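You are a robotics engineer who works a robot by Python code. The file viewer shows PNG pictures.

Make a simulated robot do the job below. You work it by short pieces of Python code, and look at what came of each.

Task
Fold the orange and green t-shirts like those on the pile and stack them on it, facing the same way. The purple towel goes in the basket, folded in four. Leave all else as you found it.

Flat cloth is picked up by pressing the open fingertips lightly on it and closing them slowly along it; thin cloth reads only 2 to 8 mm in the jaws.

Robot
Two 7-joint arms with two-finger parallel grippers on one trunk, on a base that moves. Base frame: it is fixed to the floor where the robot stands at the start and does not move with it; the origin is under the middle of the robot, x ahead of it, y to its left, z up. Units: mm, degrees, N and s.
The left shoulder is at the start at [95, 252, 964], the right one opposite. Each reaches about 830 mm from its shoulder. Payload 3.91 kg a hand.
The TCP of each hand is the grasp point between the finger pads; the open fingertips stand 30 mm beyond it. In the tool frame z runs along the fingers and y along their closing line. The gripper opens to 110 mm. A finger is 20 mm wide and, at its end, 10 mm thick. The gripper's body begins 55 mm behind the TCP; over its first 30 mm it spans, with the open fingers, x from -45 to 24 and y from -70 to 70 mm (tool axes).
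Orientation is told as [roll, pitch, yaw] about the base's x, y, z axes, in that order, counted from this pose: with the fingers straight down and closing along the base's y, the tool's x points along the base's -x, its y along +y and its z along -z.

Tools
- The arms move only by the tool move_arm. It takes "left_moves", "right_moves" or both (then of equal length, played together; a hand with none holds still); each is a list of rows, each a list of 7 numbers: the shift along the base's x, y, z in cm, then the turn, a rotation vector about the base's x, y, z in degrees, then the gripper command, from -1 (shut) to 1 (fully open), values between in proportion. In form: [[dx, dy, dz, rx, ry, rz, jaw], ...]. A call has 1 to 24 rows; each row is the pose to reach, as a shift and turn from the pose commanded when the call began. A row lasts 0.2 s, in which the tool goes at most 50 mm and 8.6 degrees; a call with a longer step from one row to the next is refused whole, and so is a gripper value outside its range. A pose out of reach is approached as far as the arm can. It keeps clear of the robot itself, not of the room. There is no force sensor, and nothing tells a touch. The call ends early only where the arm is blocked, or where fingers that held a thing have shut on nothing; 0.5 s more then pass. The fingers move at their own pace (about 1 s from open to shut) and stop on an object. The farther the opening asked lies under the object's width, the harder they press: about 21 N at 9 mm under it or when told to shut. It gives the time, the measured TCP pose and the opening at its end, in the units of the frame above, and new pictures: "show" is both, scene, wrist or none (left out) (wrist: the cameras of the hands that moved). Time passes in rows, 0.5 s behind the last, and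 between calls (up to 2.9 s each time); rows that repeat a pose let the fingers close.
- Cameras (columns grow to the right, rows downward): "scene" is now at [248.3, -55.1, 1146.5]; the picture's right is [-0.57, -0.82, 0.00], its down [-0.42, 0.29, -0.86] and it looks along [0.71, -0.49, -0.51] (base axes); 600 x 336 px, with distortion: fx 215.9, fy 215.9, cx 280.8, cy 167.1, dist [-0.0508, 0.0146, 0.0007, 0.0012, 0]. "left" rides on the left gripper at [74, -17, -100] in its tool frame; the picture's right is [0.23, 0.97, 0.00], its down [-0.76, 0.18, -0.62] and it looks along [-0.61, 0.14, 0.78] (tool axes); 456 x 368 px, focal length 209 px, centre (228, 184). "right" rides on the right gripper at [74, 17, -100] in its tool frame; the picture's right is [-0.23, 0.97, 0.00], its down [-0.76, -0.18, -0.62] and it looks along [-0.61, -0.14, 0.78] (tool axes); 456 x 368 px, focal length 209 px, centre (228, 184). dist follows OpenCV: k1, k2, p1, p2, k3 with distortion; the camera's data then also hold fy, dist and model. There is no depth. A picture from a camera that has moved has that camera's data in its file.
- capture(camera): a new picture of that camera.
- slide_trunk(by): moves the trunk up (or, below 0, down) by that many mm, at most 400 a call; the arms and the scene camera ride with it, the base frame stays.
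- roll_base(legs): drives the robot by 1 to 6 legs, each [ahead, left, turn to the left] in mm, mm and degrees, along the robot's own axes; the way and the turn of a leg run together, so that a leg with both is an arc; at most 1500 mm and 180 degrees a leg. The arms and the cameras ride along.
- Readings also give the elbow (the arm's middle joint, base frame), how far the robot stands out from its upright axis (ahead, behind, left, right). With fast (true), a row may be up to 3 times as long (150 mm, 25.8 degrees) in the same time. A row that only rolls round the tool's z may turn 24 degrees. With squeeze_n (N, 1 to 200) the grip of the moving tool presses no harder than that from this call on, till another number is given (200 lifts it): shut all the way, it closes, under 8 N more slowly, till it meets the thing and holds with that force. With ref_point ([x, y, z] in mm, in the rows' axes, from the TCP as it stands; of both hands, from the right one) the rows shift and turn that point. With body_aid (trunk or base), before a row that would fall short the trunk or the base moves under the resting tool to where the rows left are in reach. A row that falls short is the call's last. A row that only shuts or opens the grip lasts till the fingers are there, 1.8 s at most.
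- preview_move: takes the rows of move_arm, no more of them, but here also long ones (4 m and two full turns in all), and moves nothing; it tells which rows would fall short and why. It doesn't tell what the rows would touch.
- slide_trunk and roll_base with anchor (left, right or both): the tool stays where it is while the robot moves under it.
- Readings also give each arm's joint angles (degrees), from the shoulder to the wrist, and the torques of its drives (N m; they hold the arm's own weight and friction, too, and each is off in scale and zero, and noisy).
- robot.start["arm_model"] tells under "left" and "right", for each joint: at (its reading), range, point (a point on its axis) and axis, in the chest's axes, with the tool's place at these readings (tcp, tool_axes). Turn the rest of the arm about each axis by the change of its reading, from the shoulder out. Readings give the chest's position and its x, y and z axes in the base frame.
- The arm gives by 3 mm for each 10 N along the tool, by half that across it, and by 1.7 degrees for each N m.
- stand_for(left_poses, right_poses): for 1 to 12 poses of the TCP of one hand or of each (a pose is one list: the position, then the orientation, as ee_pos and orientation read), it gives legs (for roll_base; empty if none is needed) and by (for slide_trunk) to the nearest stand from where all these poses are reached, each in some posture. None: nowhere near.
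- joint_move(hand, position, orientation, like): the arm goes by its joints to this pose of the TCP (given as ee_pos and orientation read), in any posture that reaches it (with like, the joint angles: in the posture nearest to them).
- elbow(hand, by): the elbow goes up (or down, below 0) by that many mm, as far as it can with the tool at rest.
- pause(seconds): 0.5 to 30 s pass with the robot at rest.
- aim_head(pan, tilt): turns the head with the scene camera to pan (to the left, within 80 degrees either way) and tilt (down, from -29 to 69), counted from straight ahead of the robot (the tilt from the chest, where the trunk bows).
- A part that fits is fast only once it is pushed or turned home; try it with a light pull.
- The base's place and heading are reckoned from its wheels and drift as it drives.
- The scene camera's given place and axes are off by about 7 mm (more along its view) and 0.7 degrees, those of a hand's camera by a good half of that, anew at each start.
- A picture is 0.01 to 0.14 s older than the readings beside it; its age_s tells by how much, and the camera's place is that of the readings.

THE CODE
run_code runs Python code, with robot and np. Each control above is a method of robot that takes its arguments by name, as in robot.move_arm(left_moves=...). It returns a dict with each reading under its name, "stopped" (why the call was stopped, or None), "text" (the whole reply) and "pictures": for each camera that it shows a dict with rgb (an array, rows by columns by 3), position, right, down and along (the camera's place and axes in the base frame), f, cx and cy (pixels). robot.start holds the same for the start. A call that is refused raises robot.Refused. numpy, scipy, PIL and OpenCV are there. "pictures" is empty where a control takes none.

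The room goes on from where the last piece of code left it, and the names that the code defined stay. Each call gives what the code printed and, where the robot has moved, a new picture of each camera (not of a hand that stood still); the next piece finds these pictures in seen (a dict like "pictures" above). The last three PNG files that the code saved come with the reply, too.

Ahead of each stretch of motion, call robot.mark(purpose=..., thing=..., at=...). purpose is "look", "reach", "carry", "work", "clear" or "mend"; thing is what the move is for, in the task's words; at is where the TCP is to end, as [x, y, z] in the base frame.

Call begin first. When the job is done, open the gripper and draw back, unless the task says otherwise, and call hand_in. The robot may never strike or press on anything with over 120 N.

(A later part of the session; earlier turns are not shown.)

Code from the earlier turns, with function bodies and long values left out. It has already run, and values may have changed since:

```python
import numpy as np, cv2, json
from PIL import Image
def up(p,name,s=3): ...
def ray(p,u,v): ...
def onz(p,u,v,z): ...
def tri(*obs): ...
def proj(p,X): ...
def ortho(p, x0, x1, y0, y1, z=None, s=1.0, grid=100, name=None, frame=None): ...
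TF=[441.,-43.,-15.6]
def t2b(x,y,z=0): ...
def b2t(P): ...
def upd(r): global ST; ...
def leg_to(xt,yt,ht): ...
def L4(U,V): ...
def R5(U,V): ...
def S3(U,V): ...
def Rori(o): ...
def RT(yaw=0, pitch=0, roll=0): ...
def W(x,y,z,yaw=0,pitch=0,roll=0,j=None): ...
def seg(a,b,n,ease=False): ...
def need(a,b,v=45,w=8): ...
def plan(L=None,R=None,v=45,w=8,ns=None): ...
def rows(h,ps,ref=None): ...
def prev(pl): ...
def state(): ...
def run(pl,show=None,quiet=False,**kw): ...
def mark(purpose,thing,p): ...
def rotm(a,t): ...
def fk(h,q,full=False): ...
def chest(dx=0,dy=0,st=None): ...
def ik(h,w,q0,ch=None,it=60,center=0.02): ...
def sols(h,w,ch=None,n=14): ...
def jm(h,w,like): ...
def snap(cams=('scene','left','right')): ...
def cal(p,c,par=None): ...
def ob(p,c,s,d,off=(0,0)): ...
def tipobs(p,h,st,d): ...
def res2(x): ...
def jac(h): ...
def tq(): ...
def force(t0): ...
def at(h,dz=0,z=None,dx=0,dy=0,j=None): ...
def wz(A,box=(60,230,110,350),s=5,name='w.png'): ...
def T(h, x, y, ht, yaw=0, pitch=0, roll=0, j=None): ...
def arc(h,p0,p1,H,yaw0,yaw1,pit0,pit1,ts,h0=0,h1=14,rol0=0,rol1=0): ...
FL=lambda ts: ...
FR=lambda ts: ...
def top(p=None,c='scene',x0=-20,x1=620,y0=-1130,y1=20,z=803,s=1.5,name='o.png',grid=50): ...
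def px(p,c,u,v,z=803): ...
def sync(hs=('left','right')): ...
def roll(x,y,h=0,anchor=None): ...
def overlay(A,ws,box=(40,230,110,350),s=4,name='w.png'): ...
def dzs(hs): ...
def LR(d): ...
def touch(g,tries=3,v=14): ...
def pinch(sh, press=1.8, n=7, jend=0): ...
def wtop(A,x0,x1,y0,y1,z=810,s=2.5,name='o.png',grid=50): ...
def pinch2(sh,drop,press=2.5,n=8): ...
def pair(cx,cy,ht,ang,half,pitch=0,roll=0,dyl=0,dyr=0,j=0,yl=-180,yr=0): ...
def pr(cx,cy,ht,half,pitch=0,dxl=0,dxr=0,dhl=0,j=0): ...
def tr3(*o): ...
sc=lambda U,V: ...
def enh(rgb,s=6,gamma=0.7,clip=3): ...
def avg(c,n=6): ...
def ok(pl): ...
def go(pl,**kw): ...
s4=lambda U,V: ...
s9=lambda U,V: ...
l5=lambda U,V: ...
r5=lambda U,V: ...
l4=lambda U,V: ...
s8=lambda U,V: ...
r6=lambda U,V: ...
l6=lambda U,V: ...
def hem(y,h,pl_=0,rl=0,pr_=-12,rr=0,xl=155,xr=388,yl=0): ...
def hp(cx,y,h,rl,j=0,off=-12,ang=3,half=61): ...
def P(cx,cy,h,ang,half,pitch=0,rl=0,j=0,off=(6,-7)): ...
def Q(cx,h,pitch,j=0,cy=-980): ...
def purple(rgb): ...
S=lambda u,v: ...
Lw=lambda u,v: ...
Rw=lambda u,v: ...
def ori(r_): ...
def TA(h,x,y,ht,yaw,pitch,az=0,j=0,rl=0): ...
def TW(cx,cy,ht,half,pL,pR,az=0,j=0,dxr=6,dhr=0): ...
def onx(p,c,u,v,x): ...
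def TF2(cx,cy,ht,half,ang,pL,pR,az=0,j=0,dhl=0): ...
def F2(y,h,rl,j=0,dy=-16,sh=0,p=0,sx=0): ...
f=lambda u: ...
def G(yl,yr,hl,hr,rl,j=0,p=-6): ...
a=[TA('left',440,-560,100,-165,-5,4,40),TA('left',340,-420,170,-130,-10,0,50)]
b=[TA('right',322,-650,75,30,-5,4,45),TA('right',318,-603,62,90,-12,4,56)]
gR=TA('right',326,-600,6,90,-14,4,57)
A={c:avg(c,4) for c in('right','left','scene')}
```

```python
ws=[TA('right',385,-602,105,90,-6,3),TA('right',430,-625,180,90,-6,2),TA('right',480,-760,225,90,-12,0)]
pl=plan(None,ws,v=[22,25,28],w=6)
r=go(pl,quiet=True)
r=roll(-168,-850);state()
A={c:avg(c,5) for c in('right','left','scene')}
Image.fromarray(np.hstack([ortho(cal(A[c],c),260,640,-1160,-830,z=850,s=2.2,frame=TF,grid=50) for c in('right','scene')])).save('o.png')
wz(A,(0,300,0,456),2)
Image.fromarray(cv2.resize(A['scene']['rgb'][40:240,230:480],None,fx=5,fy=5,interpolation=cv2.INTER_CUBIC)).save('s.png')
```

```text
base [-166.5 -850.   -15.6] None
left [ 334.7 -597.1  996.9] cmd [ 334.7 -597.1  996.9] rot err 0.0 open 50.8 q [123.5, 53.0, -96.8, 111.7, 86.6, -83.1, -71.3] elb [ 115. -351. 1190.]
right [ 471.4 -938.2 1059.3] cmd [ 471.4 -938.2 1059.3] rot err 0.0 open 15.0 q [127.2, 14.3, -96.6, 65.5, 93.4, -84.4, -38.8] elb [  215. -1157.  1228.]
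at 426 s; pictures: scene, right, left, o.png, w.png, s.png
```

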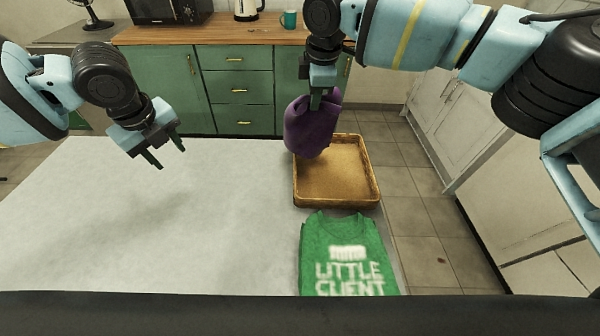

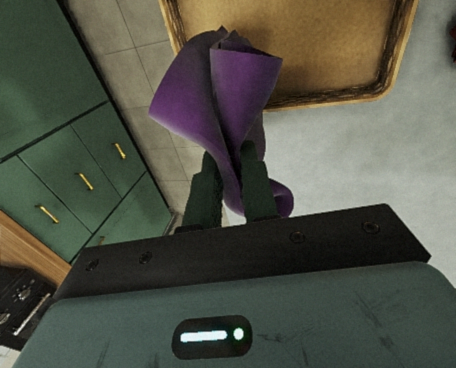

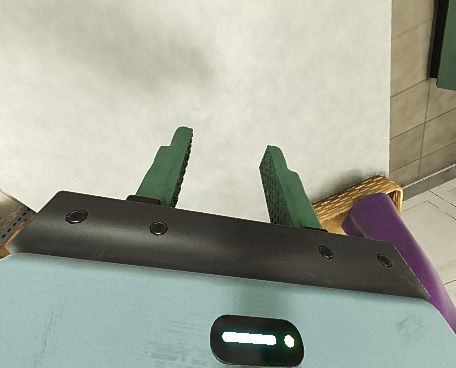

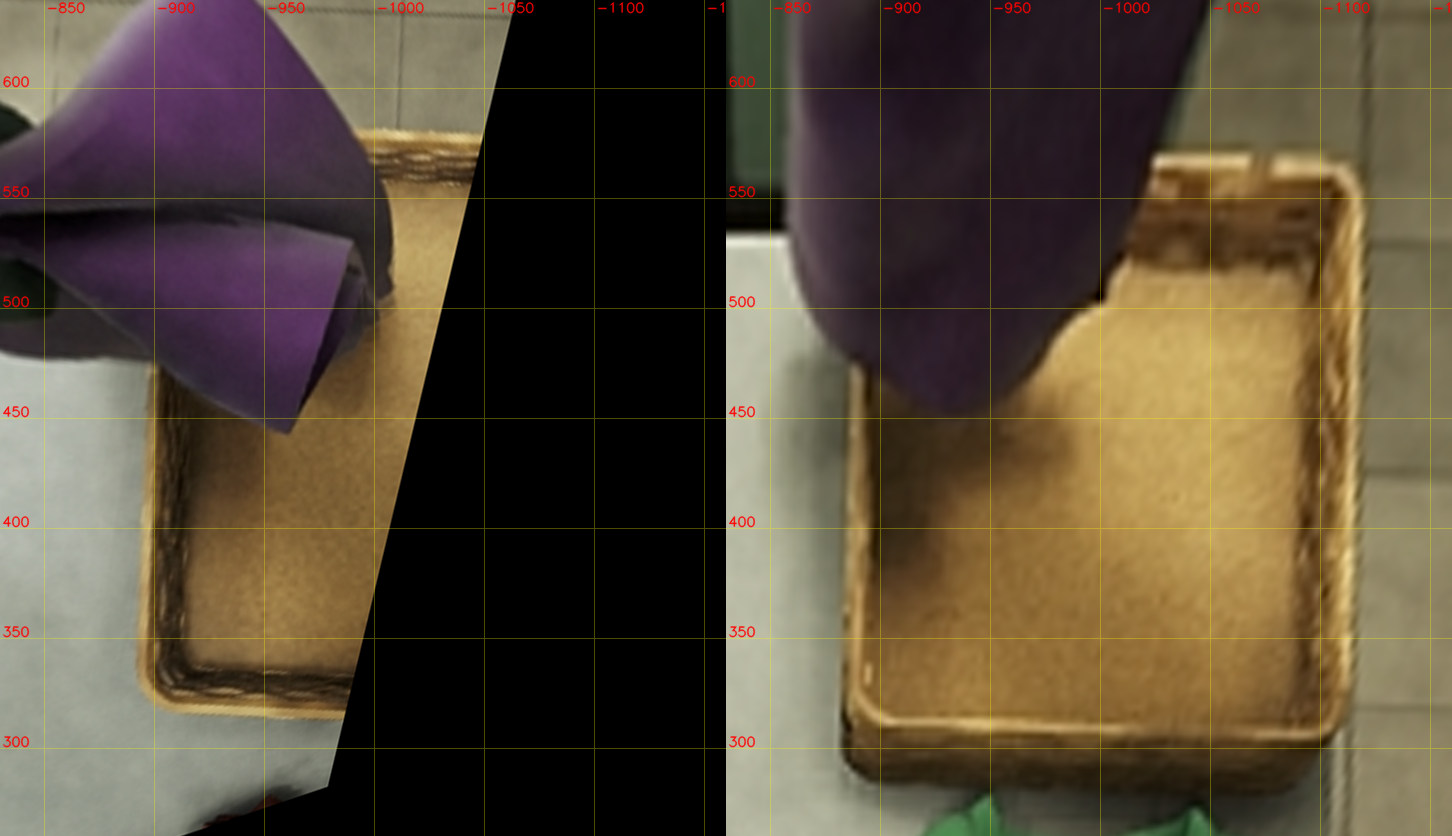

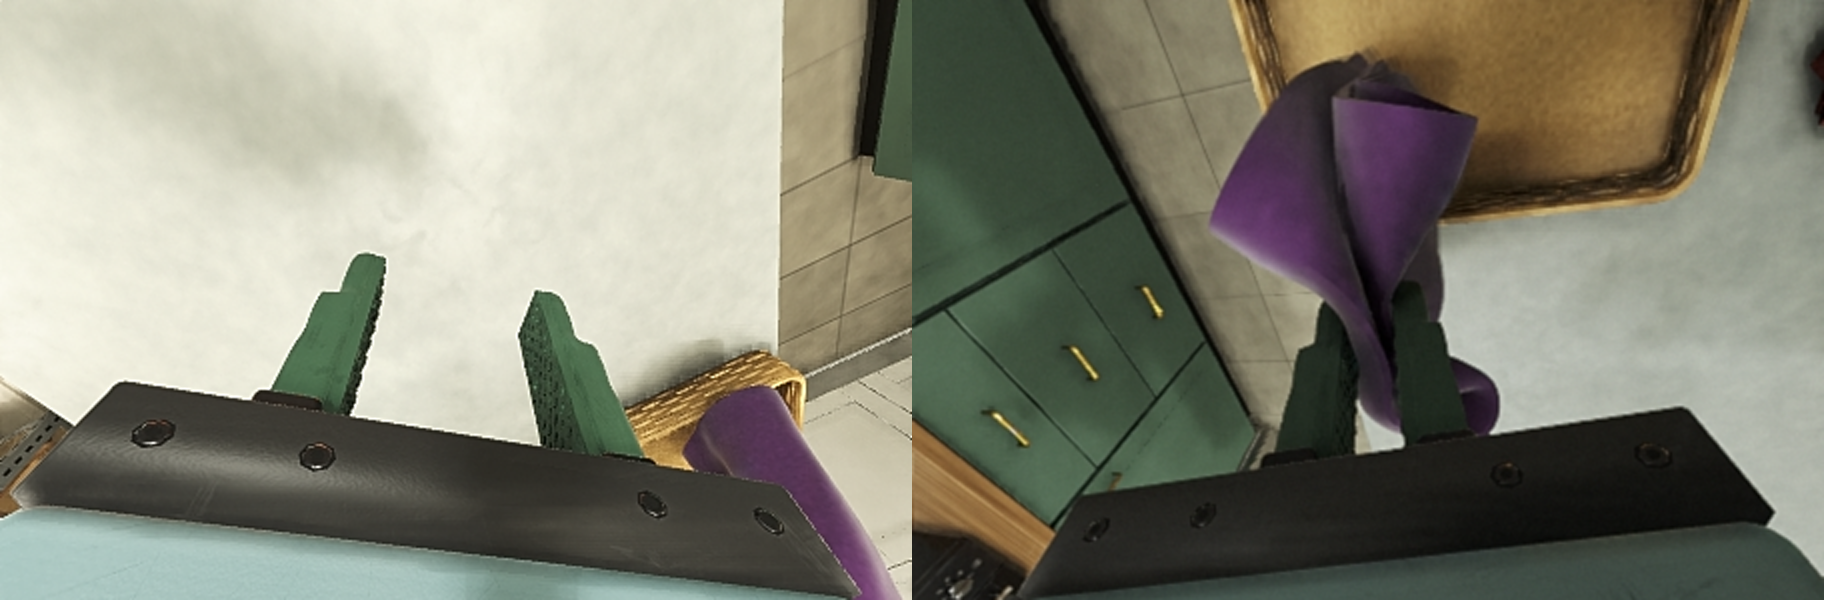

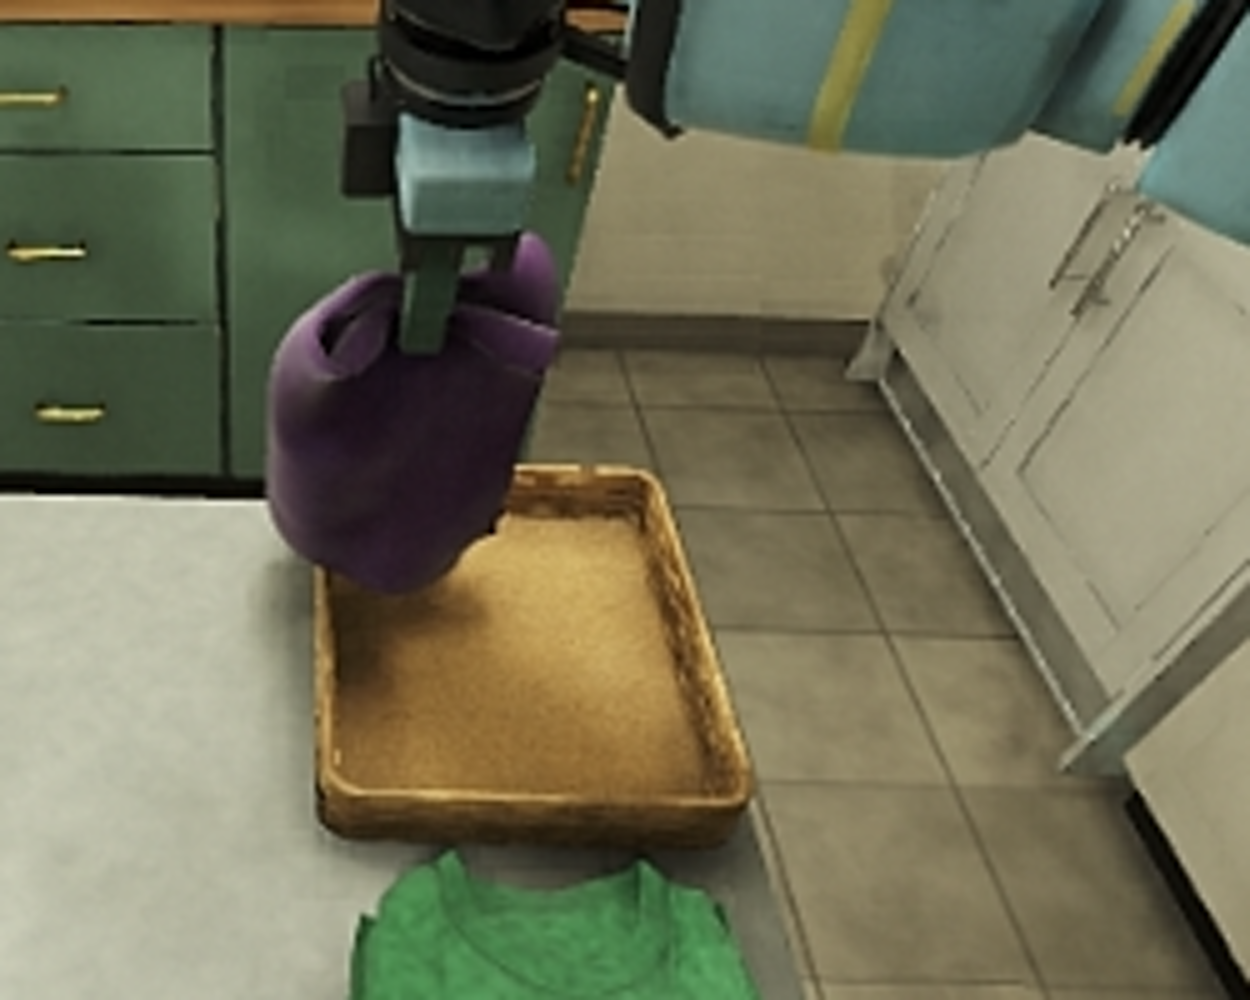

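```python
R_=lambda x,h,p,j=0,y=-1010:TA('right',x,y,h,90,p,-3,j)
ws=[R_(520,205,-18),R_(530,160,-22),R_(505,134,-24),R_(465,103,-22)]
ws2=[R_(428,62,-18),R_(405,26,-14)]
print(ok(plan(None,ws+ws2,v=18,w=6)))
r=go(plan(None,ws,v=[25,18,14,14],w=6))
A={c:avg(c,4) for c in('right','scene')}
wz(A,(0,300,0,456),2.5)
Image.fromarray(cv2.resize(A['scene']['rgb'][90:240,260:420],None,fx=7,fy=7,interpolation=cv2.INTER_CUBIC)).save('s.png')
```

```text
True
left [ 334.4 -597.   996.9] cmd [ 334.7 -597.1  996.9] rot err 0.0 open 50.8 q [123.5, 53.0, -96.8, 111.7, 86.6, -83.1, -71.3] elb [ 115. -351. 1190.]
right [  452.8 -1009.3   936.1] cmd [  453.8 -1009.4   935.8] rot err 0.3 open 15.0 q [119.3, 29.7, -104.9, 88.4, 73.9, -67.7, -23.4] elb [  195. -1243.  1176.]
at 429 s; pictures: scene, right, w.png, s.png
```

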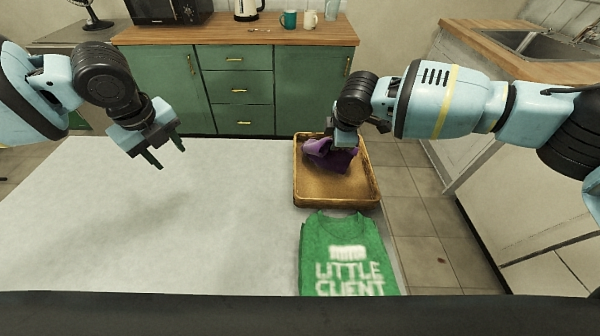

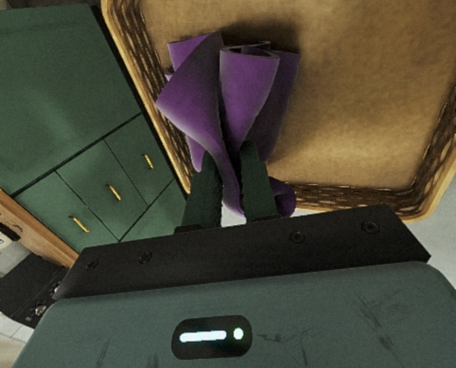

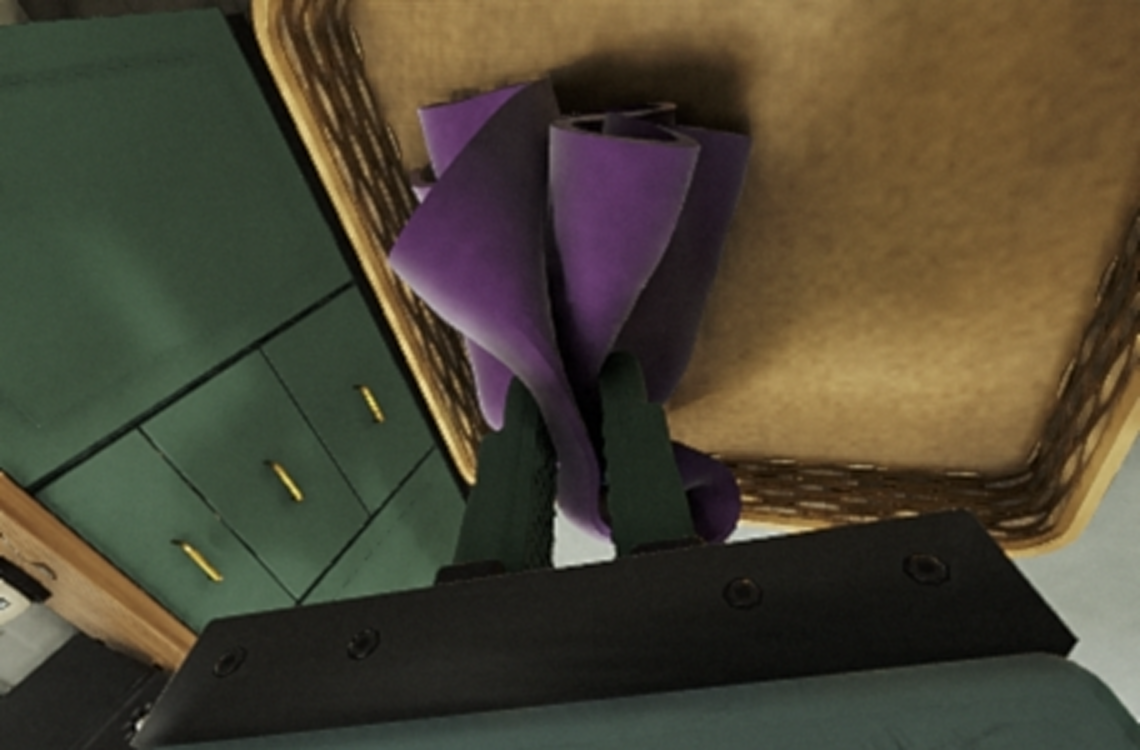

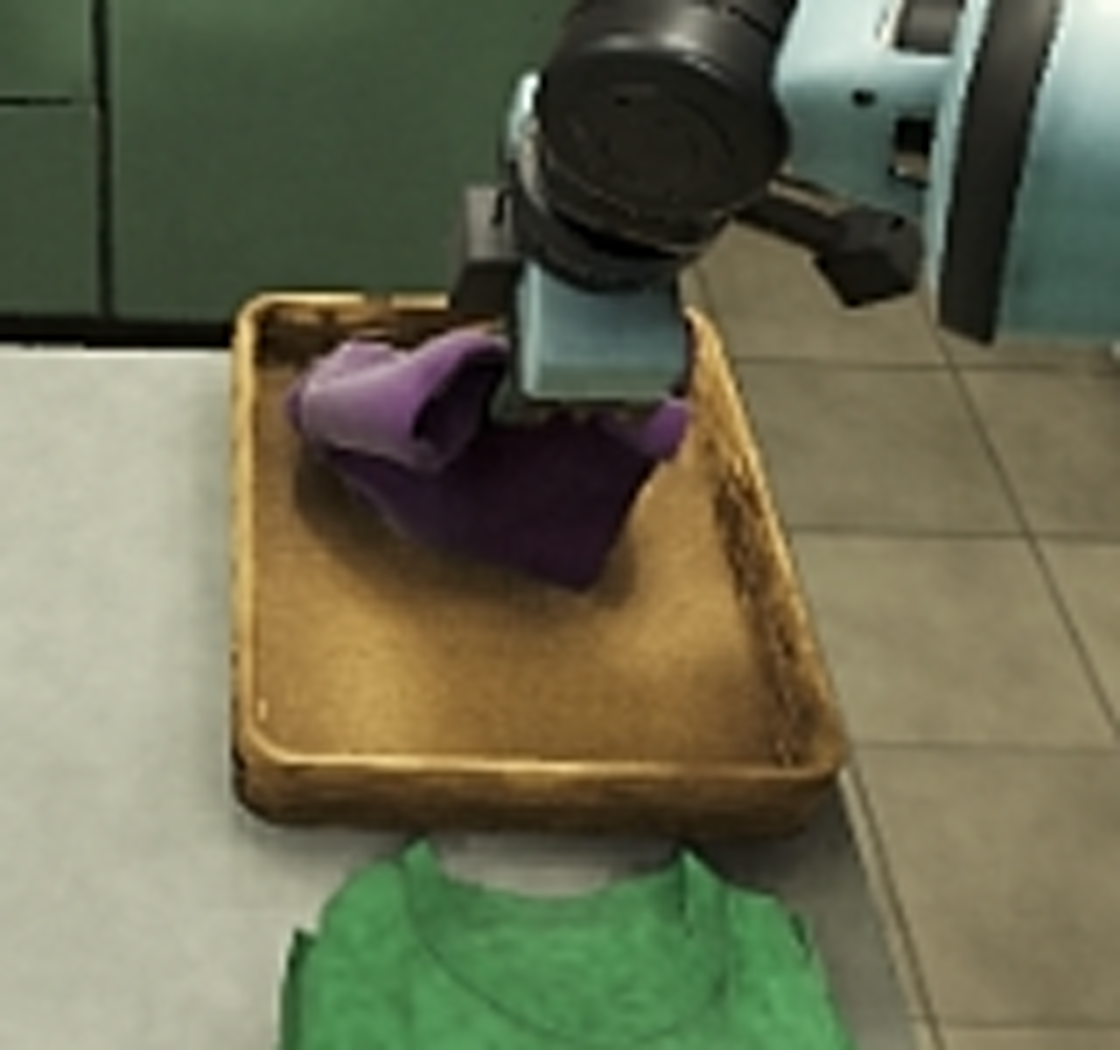

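```python
ws=[R_(490,160,-30),R_(545,215,-45)]
comb=[R_(612,212,-50),R_(615,172,-50),R_(560,158,-46),R_(510,135,-38),R_(465,103,-28),R_(428,62,-18),R_(405,26,-14)]
print(ok(plan(None,ws+comb,v=22,w=6)))
mark('mend','purple towel',ws[-1])
r=go(plan(None,ws,v=22,w=6))
A={c:avg(c,4) for c in('right','scene','left')}
wz(A,(0,300,0,456),2)
Image.fromarray(cv2.resize(A['scene']['rgb'][50:220,260:420],None,fx=6,fy=6,interpolation=cv2.INTER_CUBIC)).save('s.png')
```

```text
True
left [ 334.5 -596.9  996.9] cmd [ 334.7 -597.1  996.9] rot err 0.0 open 50.8 q [123.6, 53.0, -96.8, 111.7, 86.6, -83.2, -71.3] elb [ 115. -351. 1190.]
right [  523.5 -1007.9  1041.5] cmd [  523.8 -1008.9  1041.2] rot err 0.1 open 15.0 q [125.5, 28.8, -103.2, 86.5, 57.4, -63.2, -17.7] elb [  194. -1238.  1210.]
at 434 s; pictures: scene, right, w.png, s.png
```

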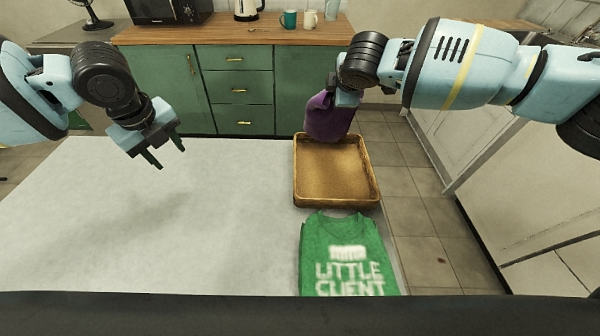

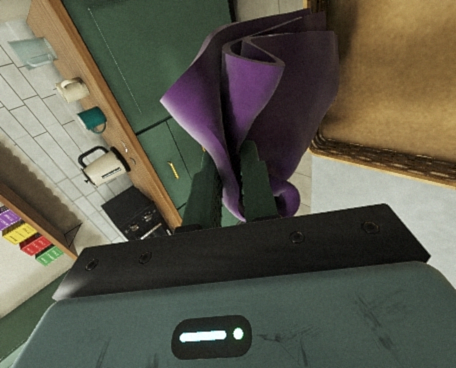

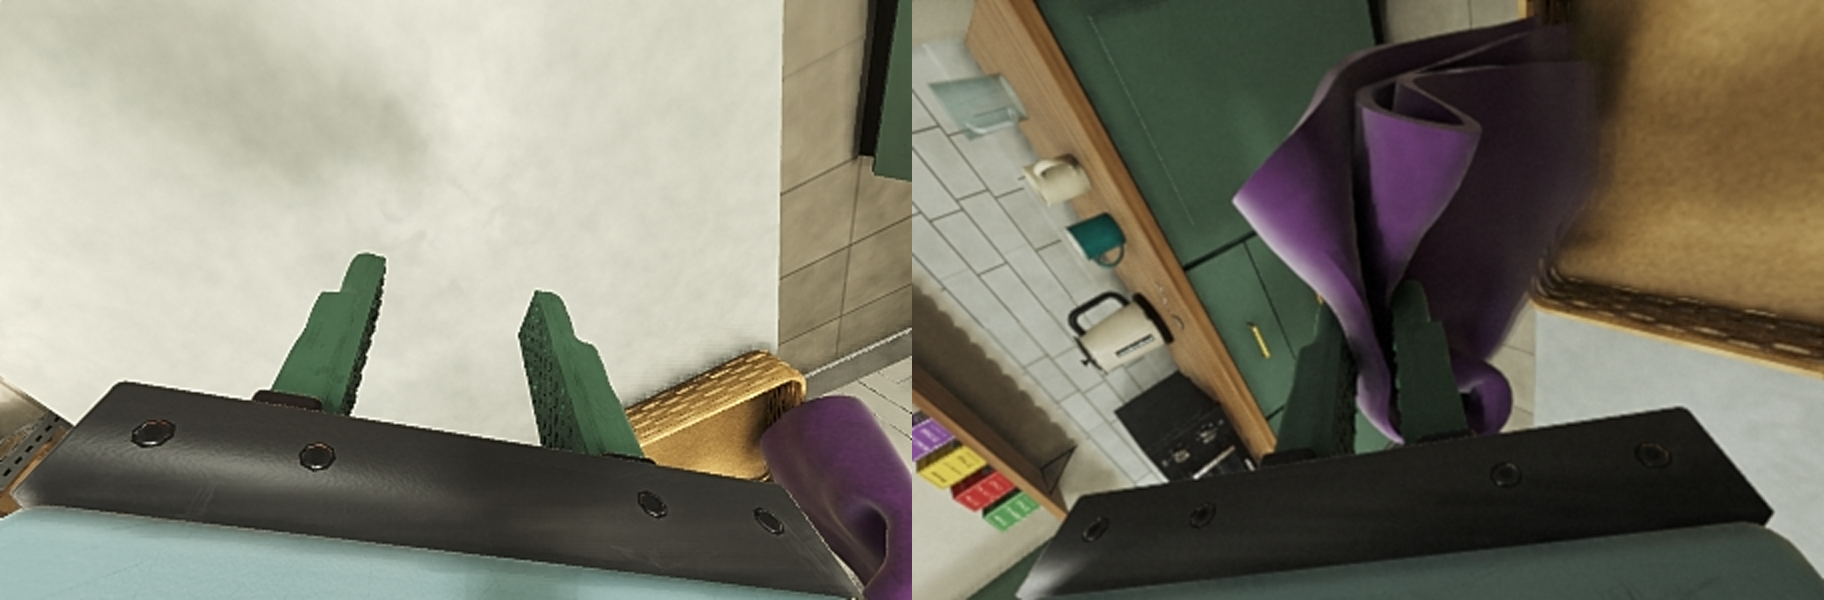

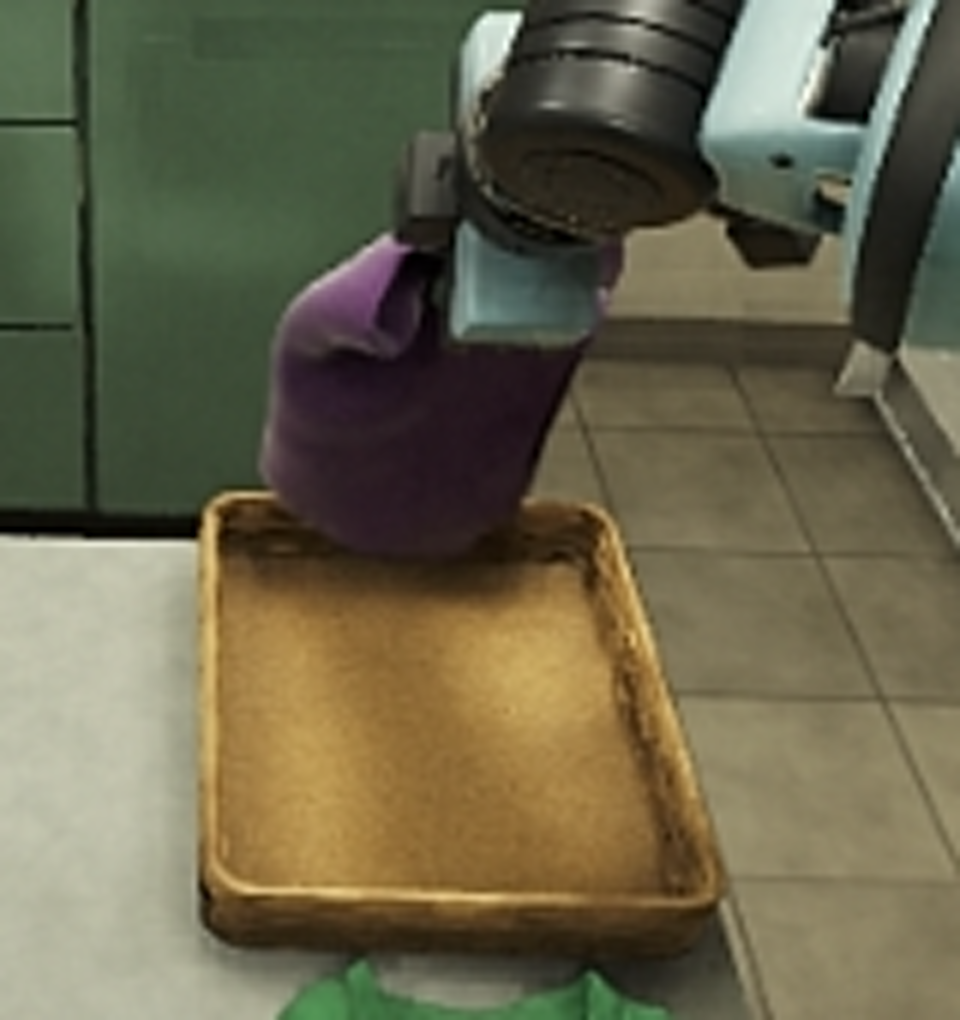

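```python
A={c:avg(c,1) for c in('right','scene','left')}
Image.fromarray(np.hstack([enh(A['right']['rgb'][0:240,140:380],4,clip=2),enh(A['scene']['rgb'][70:166,280:376],10,clip=2)])).save('w.png')
for z in(840,860,880):print(z,px(A['scene'],'scene',260+400/6,50+556/6,z),px(A['right'],'right',(1590-912)/2,130/2,z),px(A['right'],'right',(1585-912)/2,62/2,z))
```

```text
840 [  529.7 -1000.9   840. ] [  548.1 -1020.3   840. ] [  551.9 -1051.9   840. ]
860 [ 508.5 -994.8  860. ] [  539.6 -1024.9   860. ] [  543.1 -1054.1   860. ]
880 [ 487.4 -988.7  880. ] [  531.1 -1029.5   880. ] [  534.3 -1056.2   880. ]
at 434 s; pictures: w.png
```

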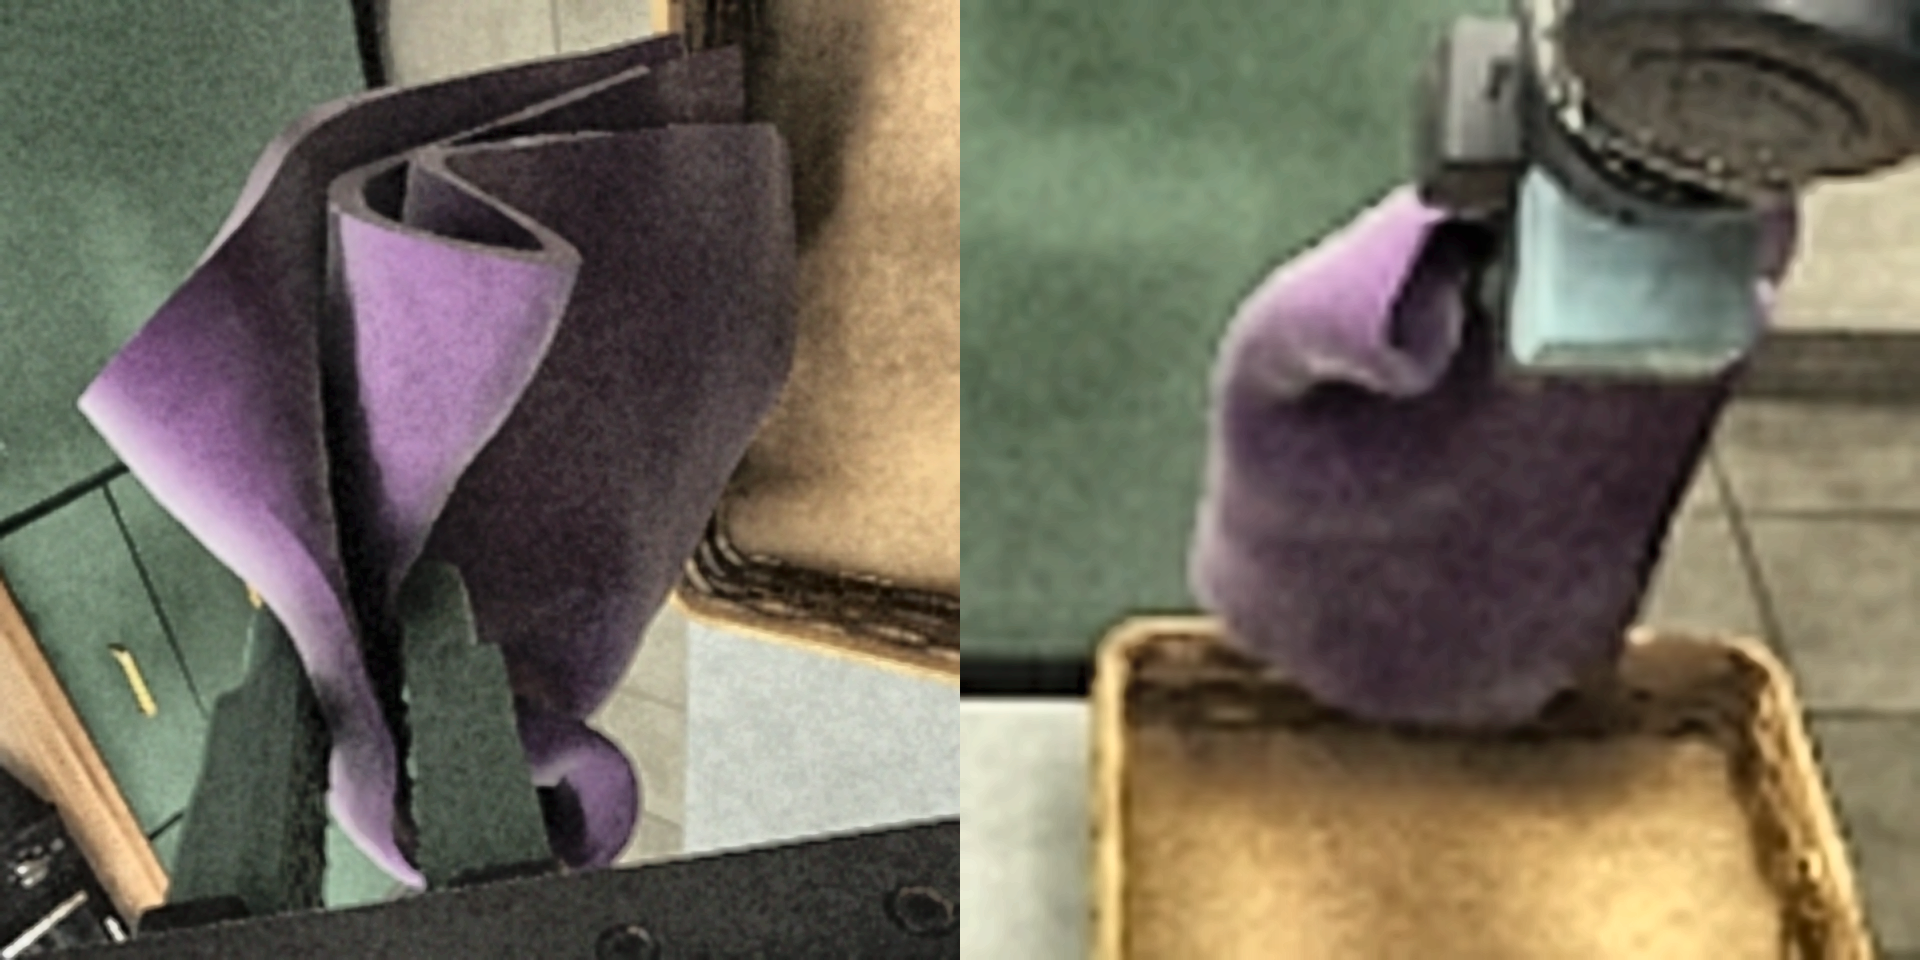

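```python
A={c:avg(c) for c in('scene','left','right')}
Image.fromarray(cv2.resize(A['scene']['rgb'],None,fx=2.5,fy=2.5,interpolation=cv2.INTER_CUBIC)).save('s.png')
Image.fromarray(cv2.resize(A['left']['rgb'],None,fx=2.5,fy=2.5,interpolation=cv2.INTER_CUBIC)).save('l.png')
Image.fromarray(cv2.resize(A['right']['rgb'],None,fx=2.5,fy=2.5,interpolation=cv2.INTER_CUBIC)).save('r.png')
state()
for c in A: print(c,b2t(cal(A[c],c)['position']).round(0))
```

```text
left [ 334.5 -596.9  996.9] cmd [ 334.7 -597.1  996.9] rot err 0.0 open 50.8 q [123.6, 53.0, -96.8, 111.7, 86.6, -83.2, -71.3] elb [ 115. -351. 1190.]
right [  523.5 -1007.9  1041.5] cmd [  523.8 -1008.9  1041.2] rot err 0.1 open 15.0 q [125.5, 28.8, -103.2, 86.5, 57.4, -63.2, -17.7] elb [  194. -1238.  1210.]
scene [  14. -852. 1328.]
left [ 350. -533. 1100.]
right [  438. -1080.  1099.]
at 434 s; pictures: s.png, l.png, r.png
```

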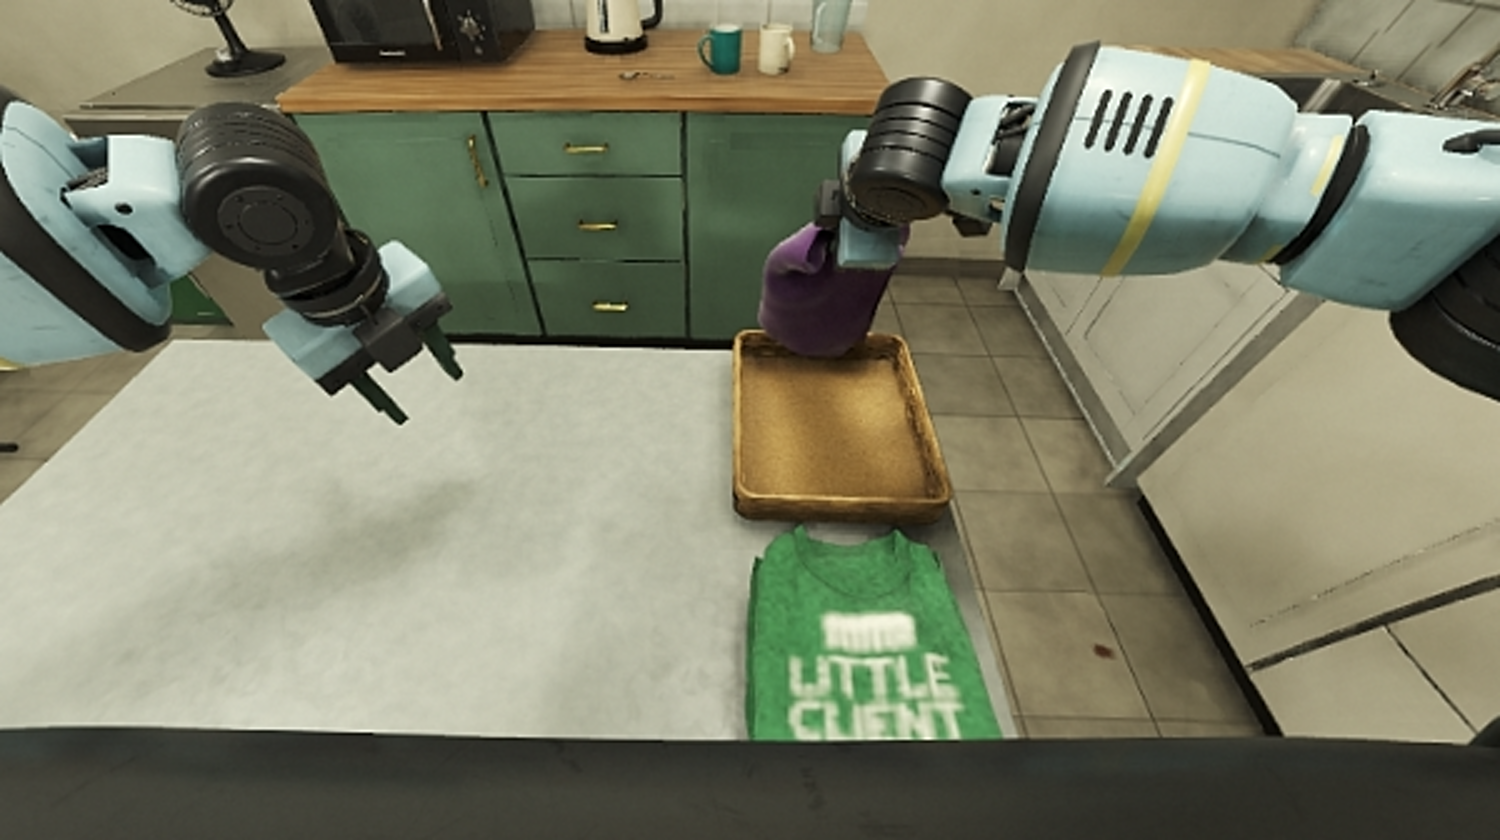

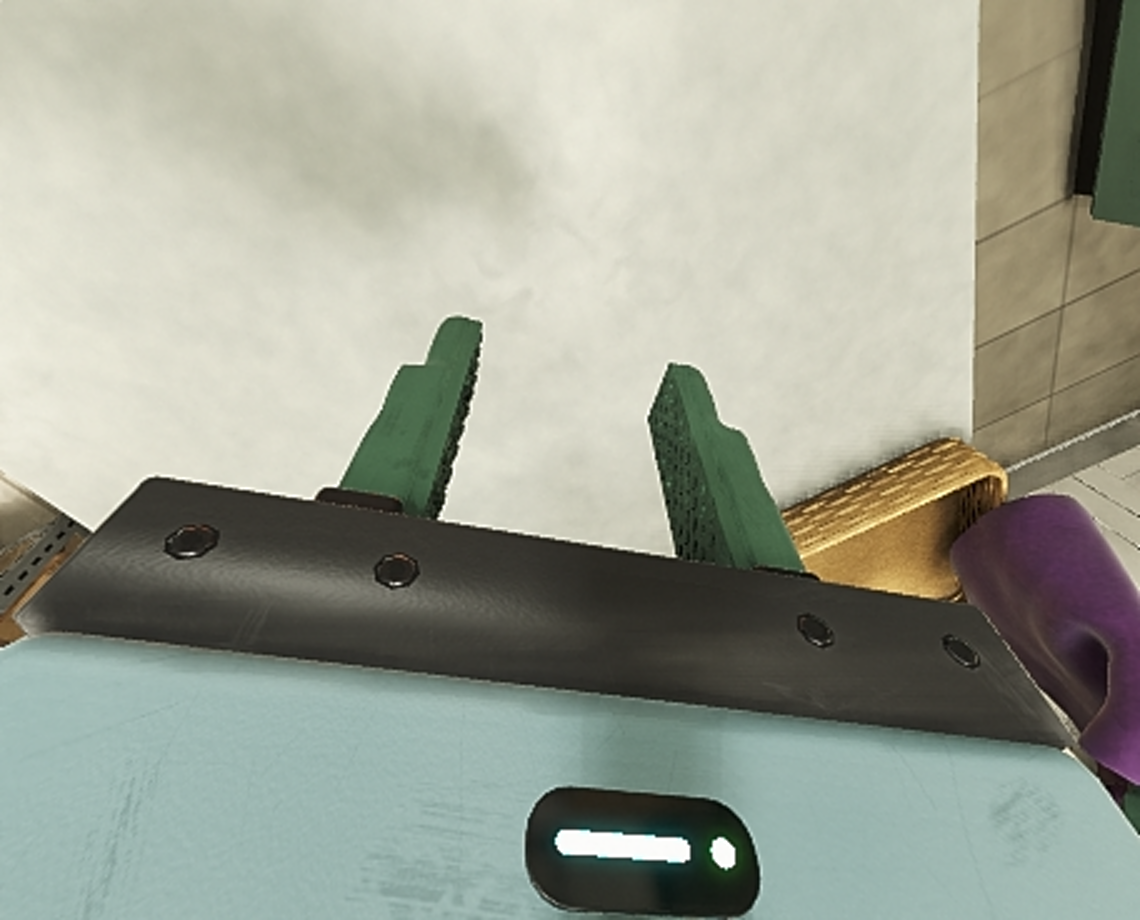

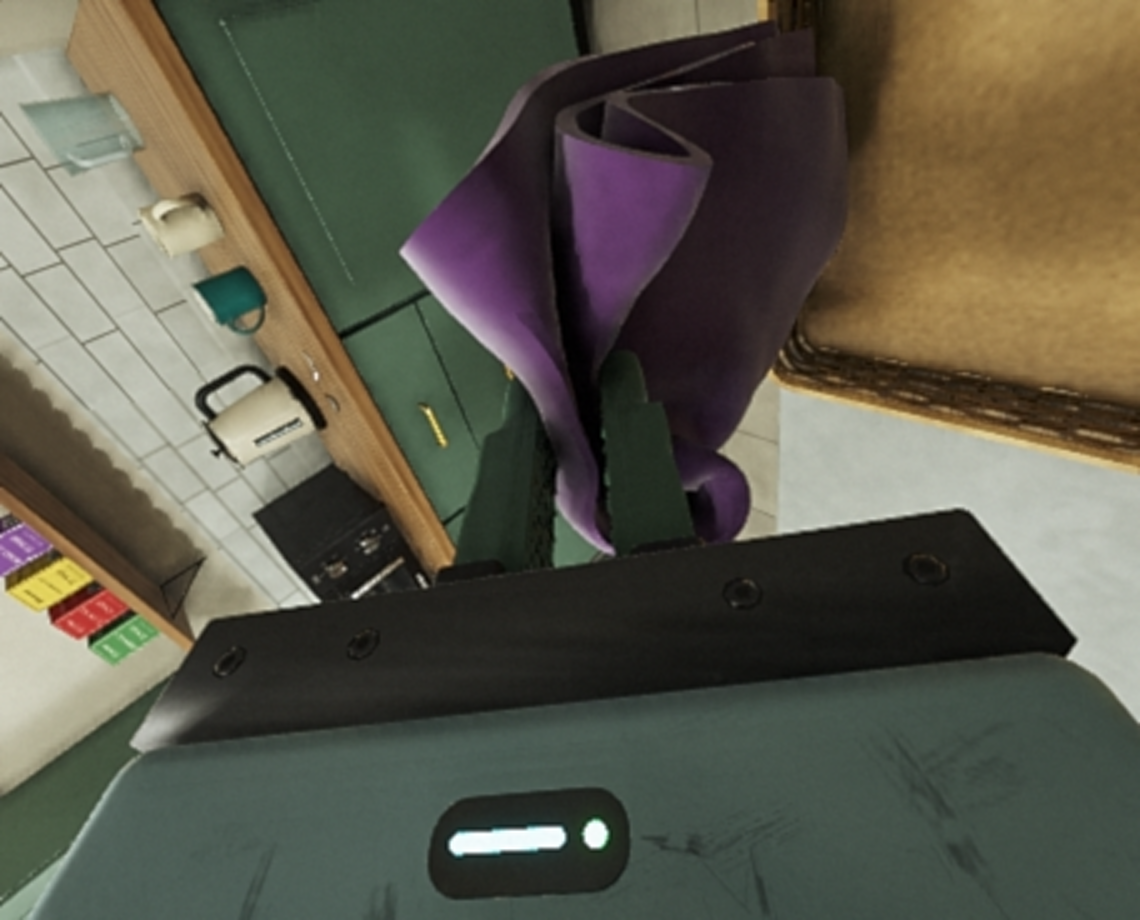

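```python
Image.fromarray(enh(A['scene']['rgb'][75:160,285:380],s=10)).save('s.png')
Image.fromarray(enh(A['right']['rgb'][0:230,150:360],s=5)).save('r.png')
for z in (830,850,870,890):
    print(z,'R near corner',px(A['right'],'right',334,31,z),'R far',px(A['right'],'right',310,9,z),'R mid bottom',px(A['right'],'right',336,95,z),'S bottom',px(A['scene'],'scene',330,142,z),'S r',px(A['scene'],'scene',346,137,z))
```

```text
830 R near corner [  558.9 -1051.3   830. ] R far [  585.1 -1076.1   830. ] R mid bottom [ 554.5 -984.9  830. ] S bottom [  543.6 -1015.6   830. ] S r [  569.1 -1074.5   830. ]
850 R near corner [  549.9 -1053.5   850. ] R far [  574.1 -1076.4   850. ] R mid bottom [ 545.8 -991.9  850. ] S bottom [  522.3 -1009.1   850. ] S r [  546.8 -1065.6   850. ]
870 R near corner [  540.9 -1055.6   870. ] R far [  563.2 -1076.6   870. ] R mid bottom [ 537.1 -999.   870. ] S bottom [  501.  -1002.5   870. ] S r [  524.4 -1056.7   870. ]
890 R near corner [  531.9 -1057.7   890. ] R far [  552.3 -1076.9   890. ] R mid bottom [  528.5 -1006.    890. ] S bottom [ 479.7 -995.9  890. ] S r [  502.1 -1047.7   890. ]
at 434 s; pictures: s.png, r.png
```

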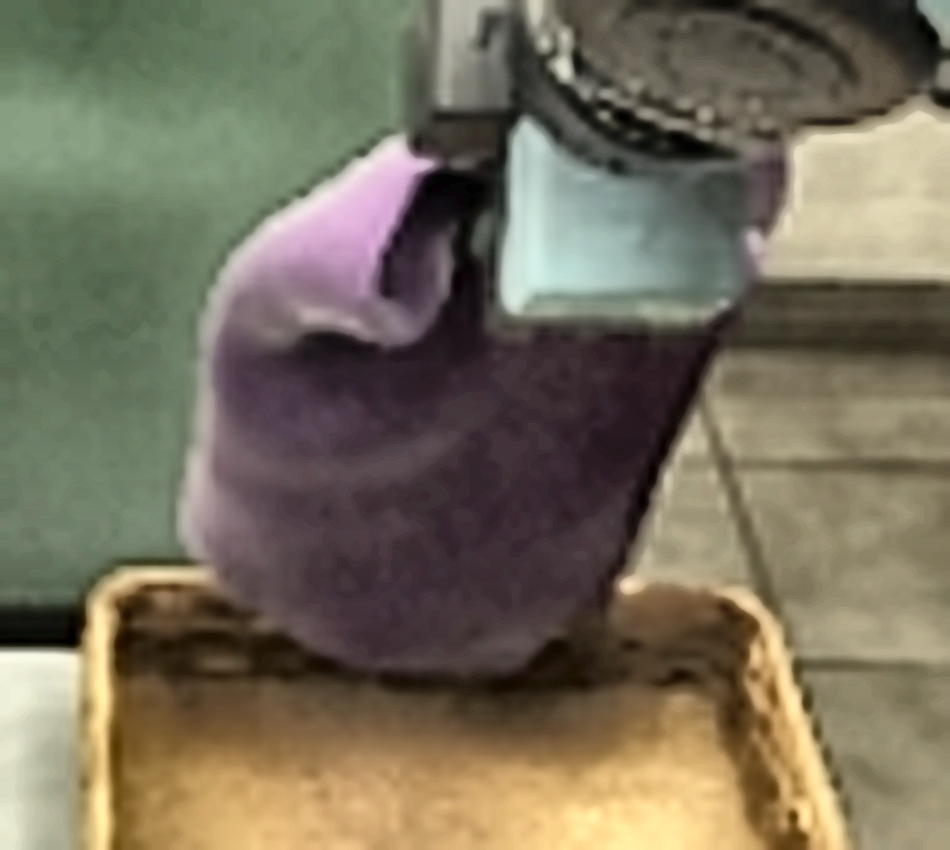

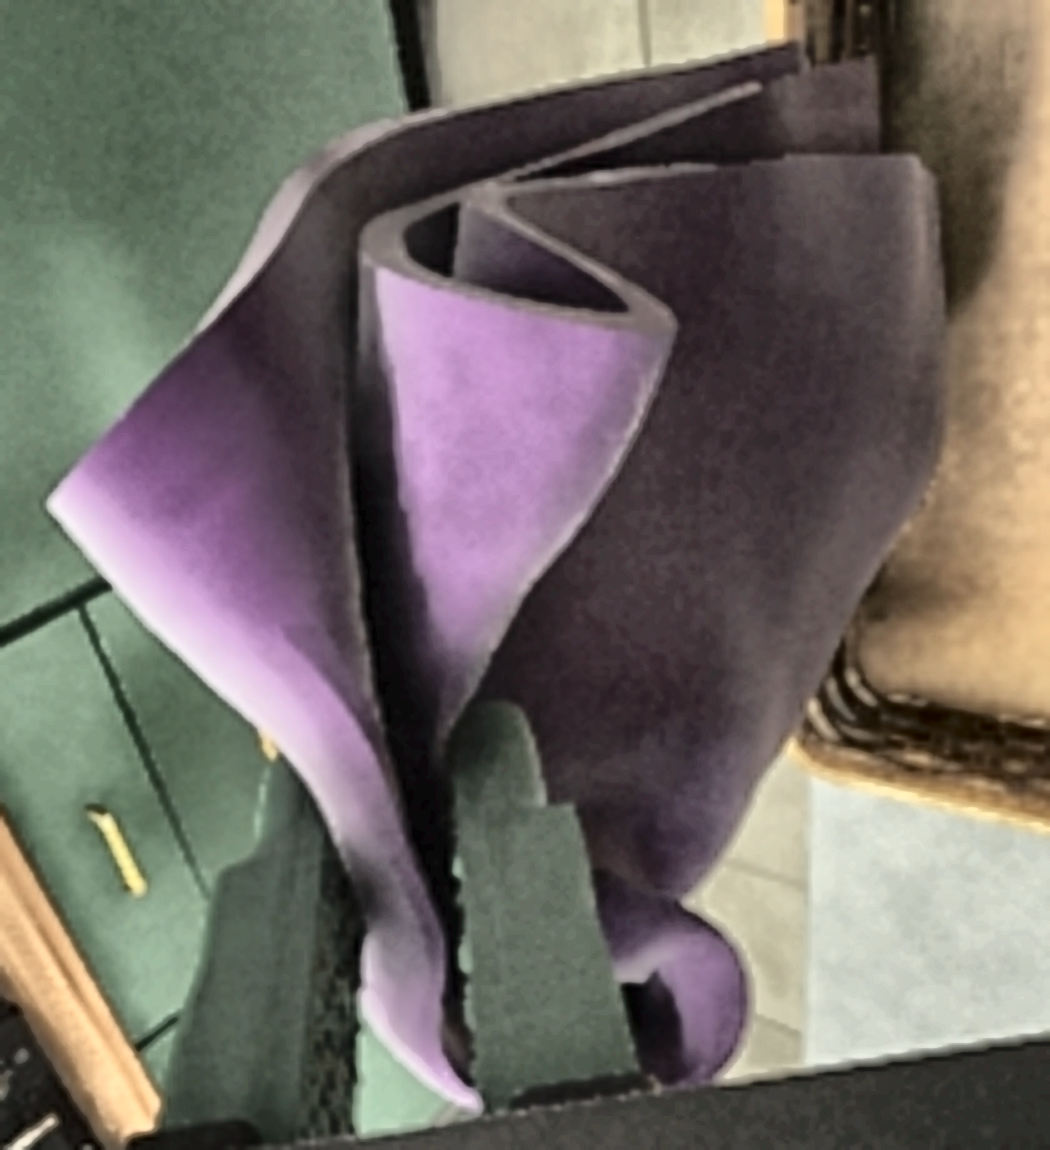

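```python
wps=[R_(562,240,-48),R_(612,240,-52),R_(618,200,-52),R_(565,178,-48),R_(515,152,-42),R_(478,125,-36)]
pl=plan(None,wps,v=[18,18,16,18,18,16])
print(len(pl['right']))
mark('carry','purple towel',R_(405,26,-14))
r=go(pl)
A={c:avg(c) for c in('scene','left','right')}
Image.fromarray(enh(A['scene']['rgb'][75:225,260:400],s=7)).save('s.png')
Image.fromarray(cv2.resize(A['left']['rgb'],None,fx=2.5,fy=2.5,interpolation=cv2.INTER_CUBIC)).save('l.png')
Image.fromarray(enh(A['right']['rgb'],s=2.5)).save('r.png')
```

```text
18
left [ 334.5 -596.9  996.9] cmd [ 334.7 -597.1  996.9] rot err 0.0 open 50.8 q [123.5, 53.0, -96.8, 111.7, 86.6, -83.1, -71.3] elb [ 115. -351. 1190.]
right [  459.9 -1008.4   954.2] cmd [  460.4 -1009.1   954.3] rot err 0.3 open 15.0 q [120.1, 32.3, -106.2, 96.8, 57.0, -65.2, -11.4] elb [  188. -1257.  1179.]
at 438 s; pictures: scene, right, s.png, l.png, r.png
```

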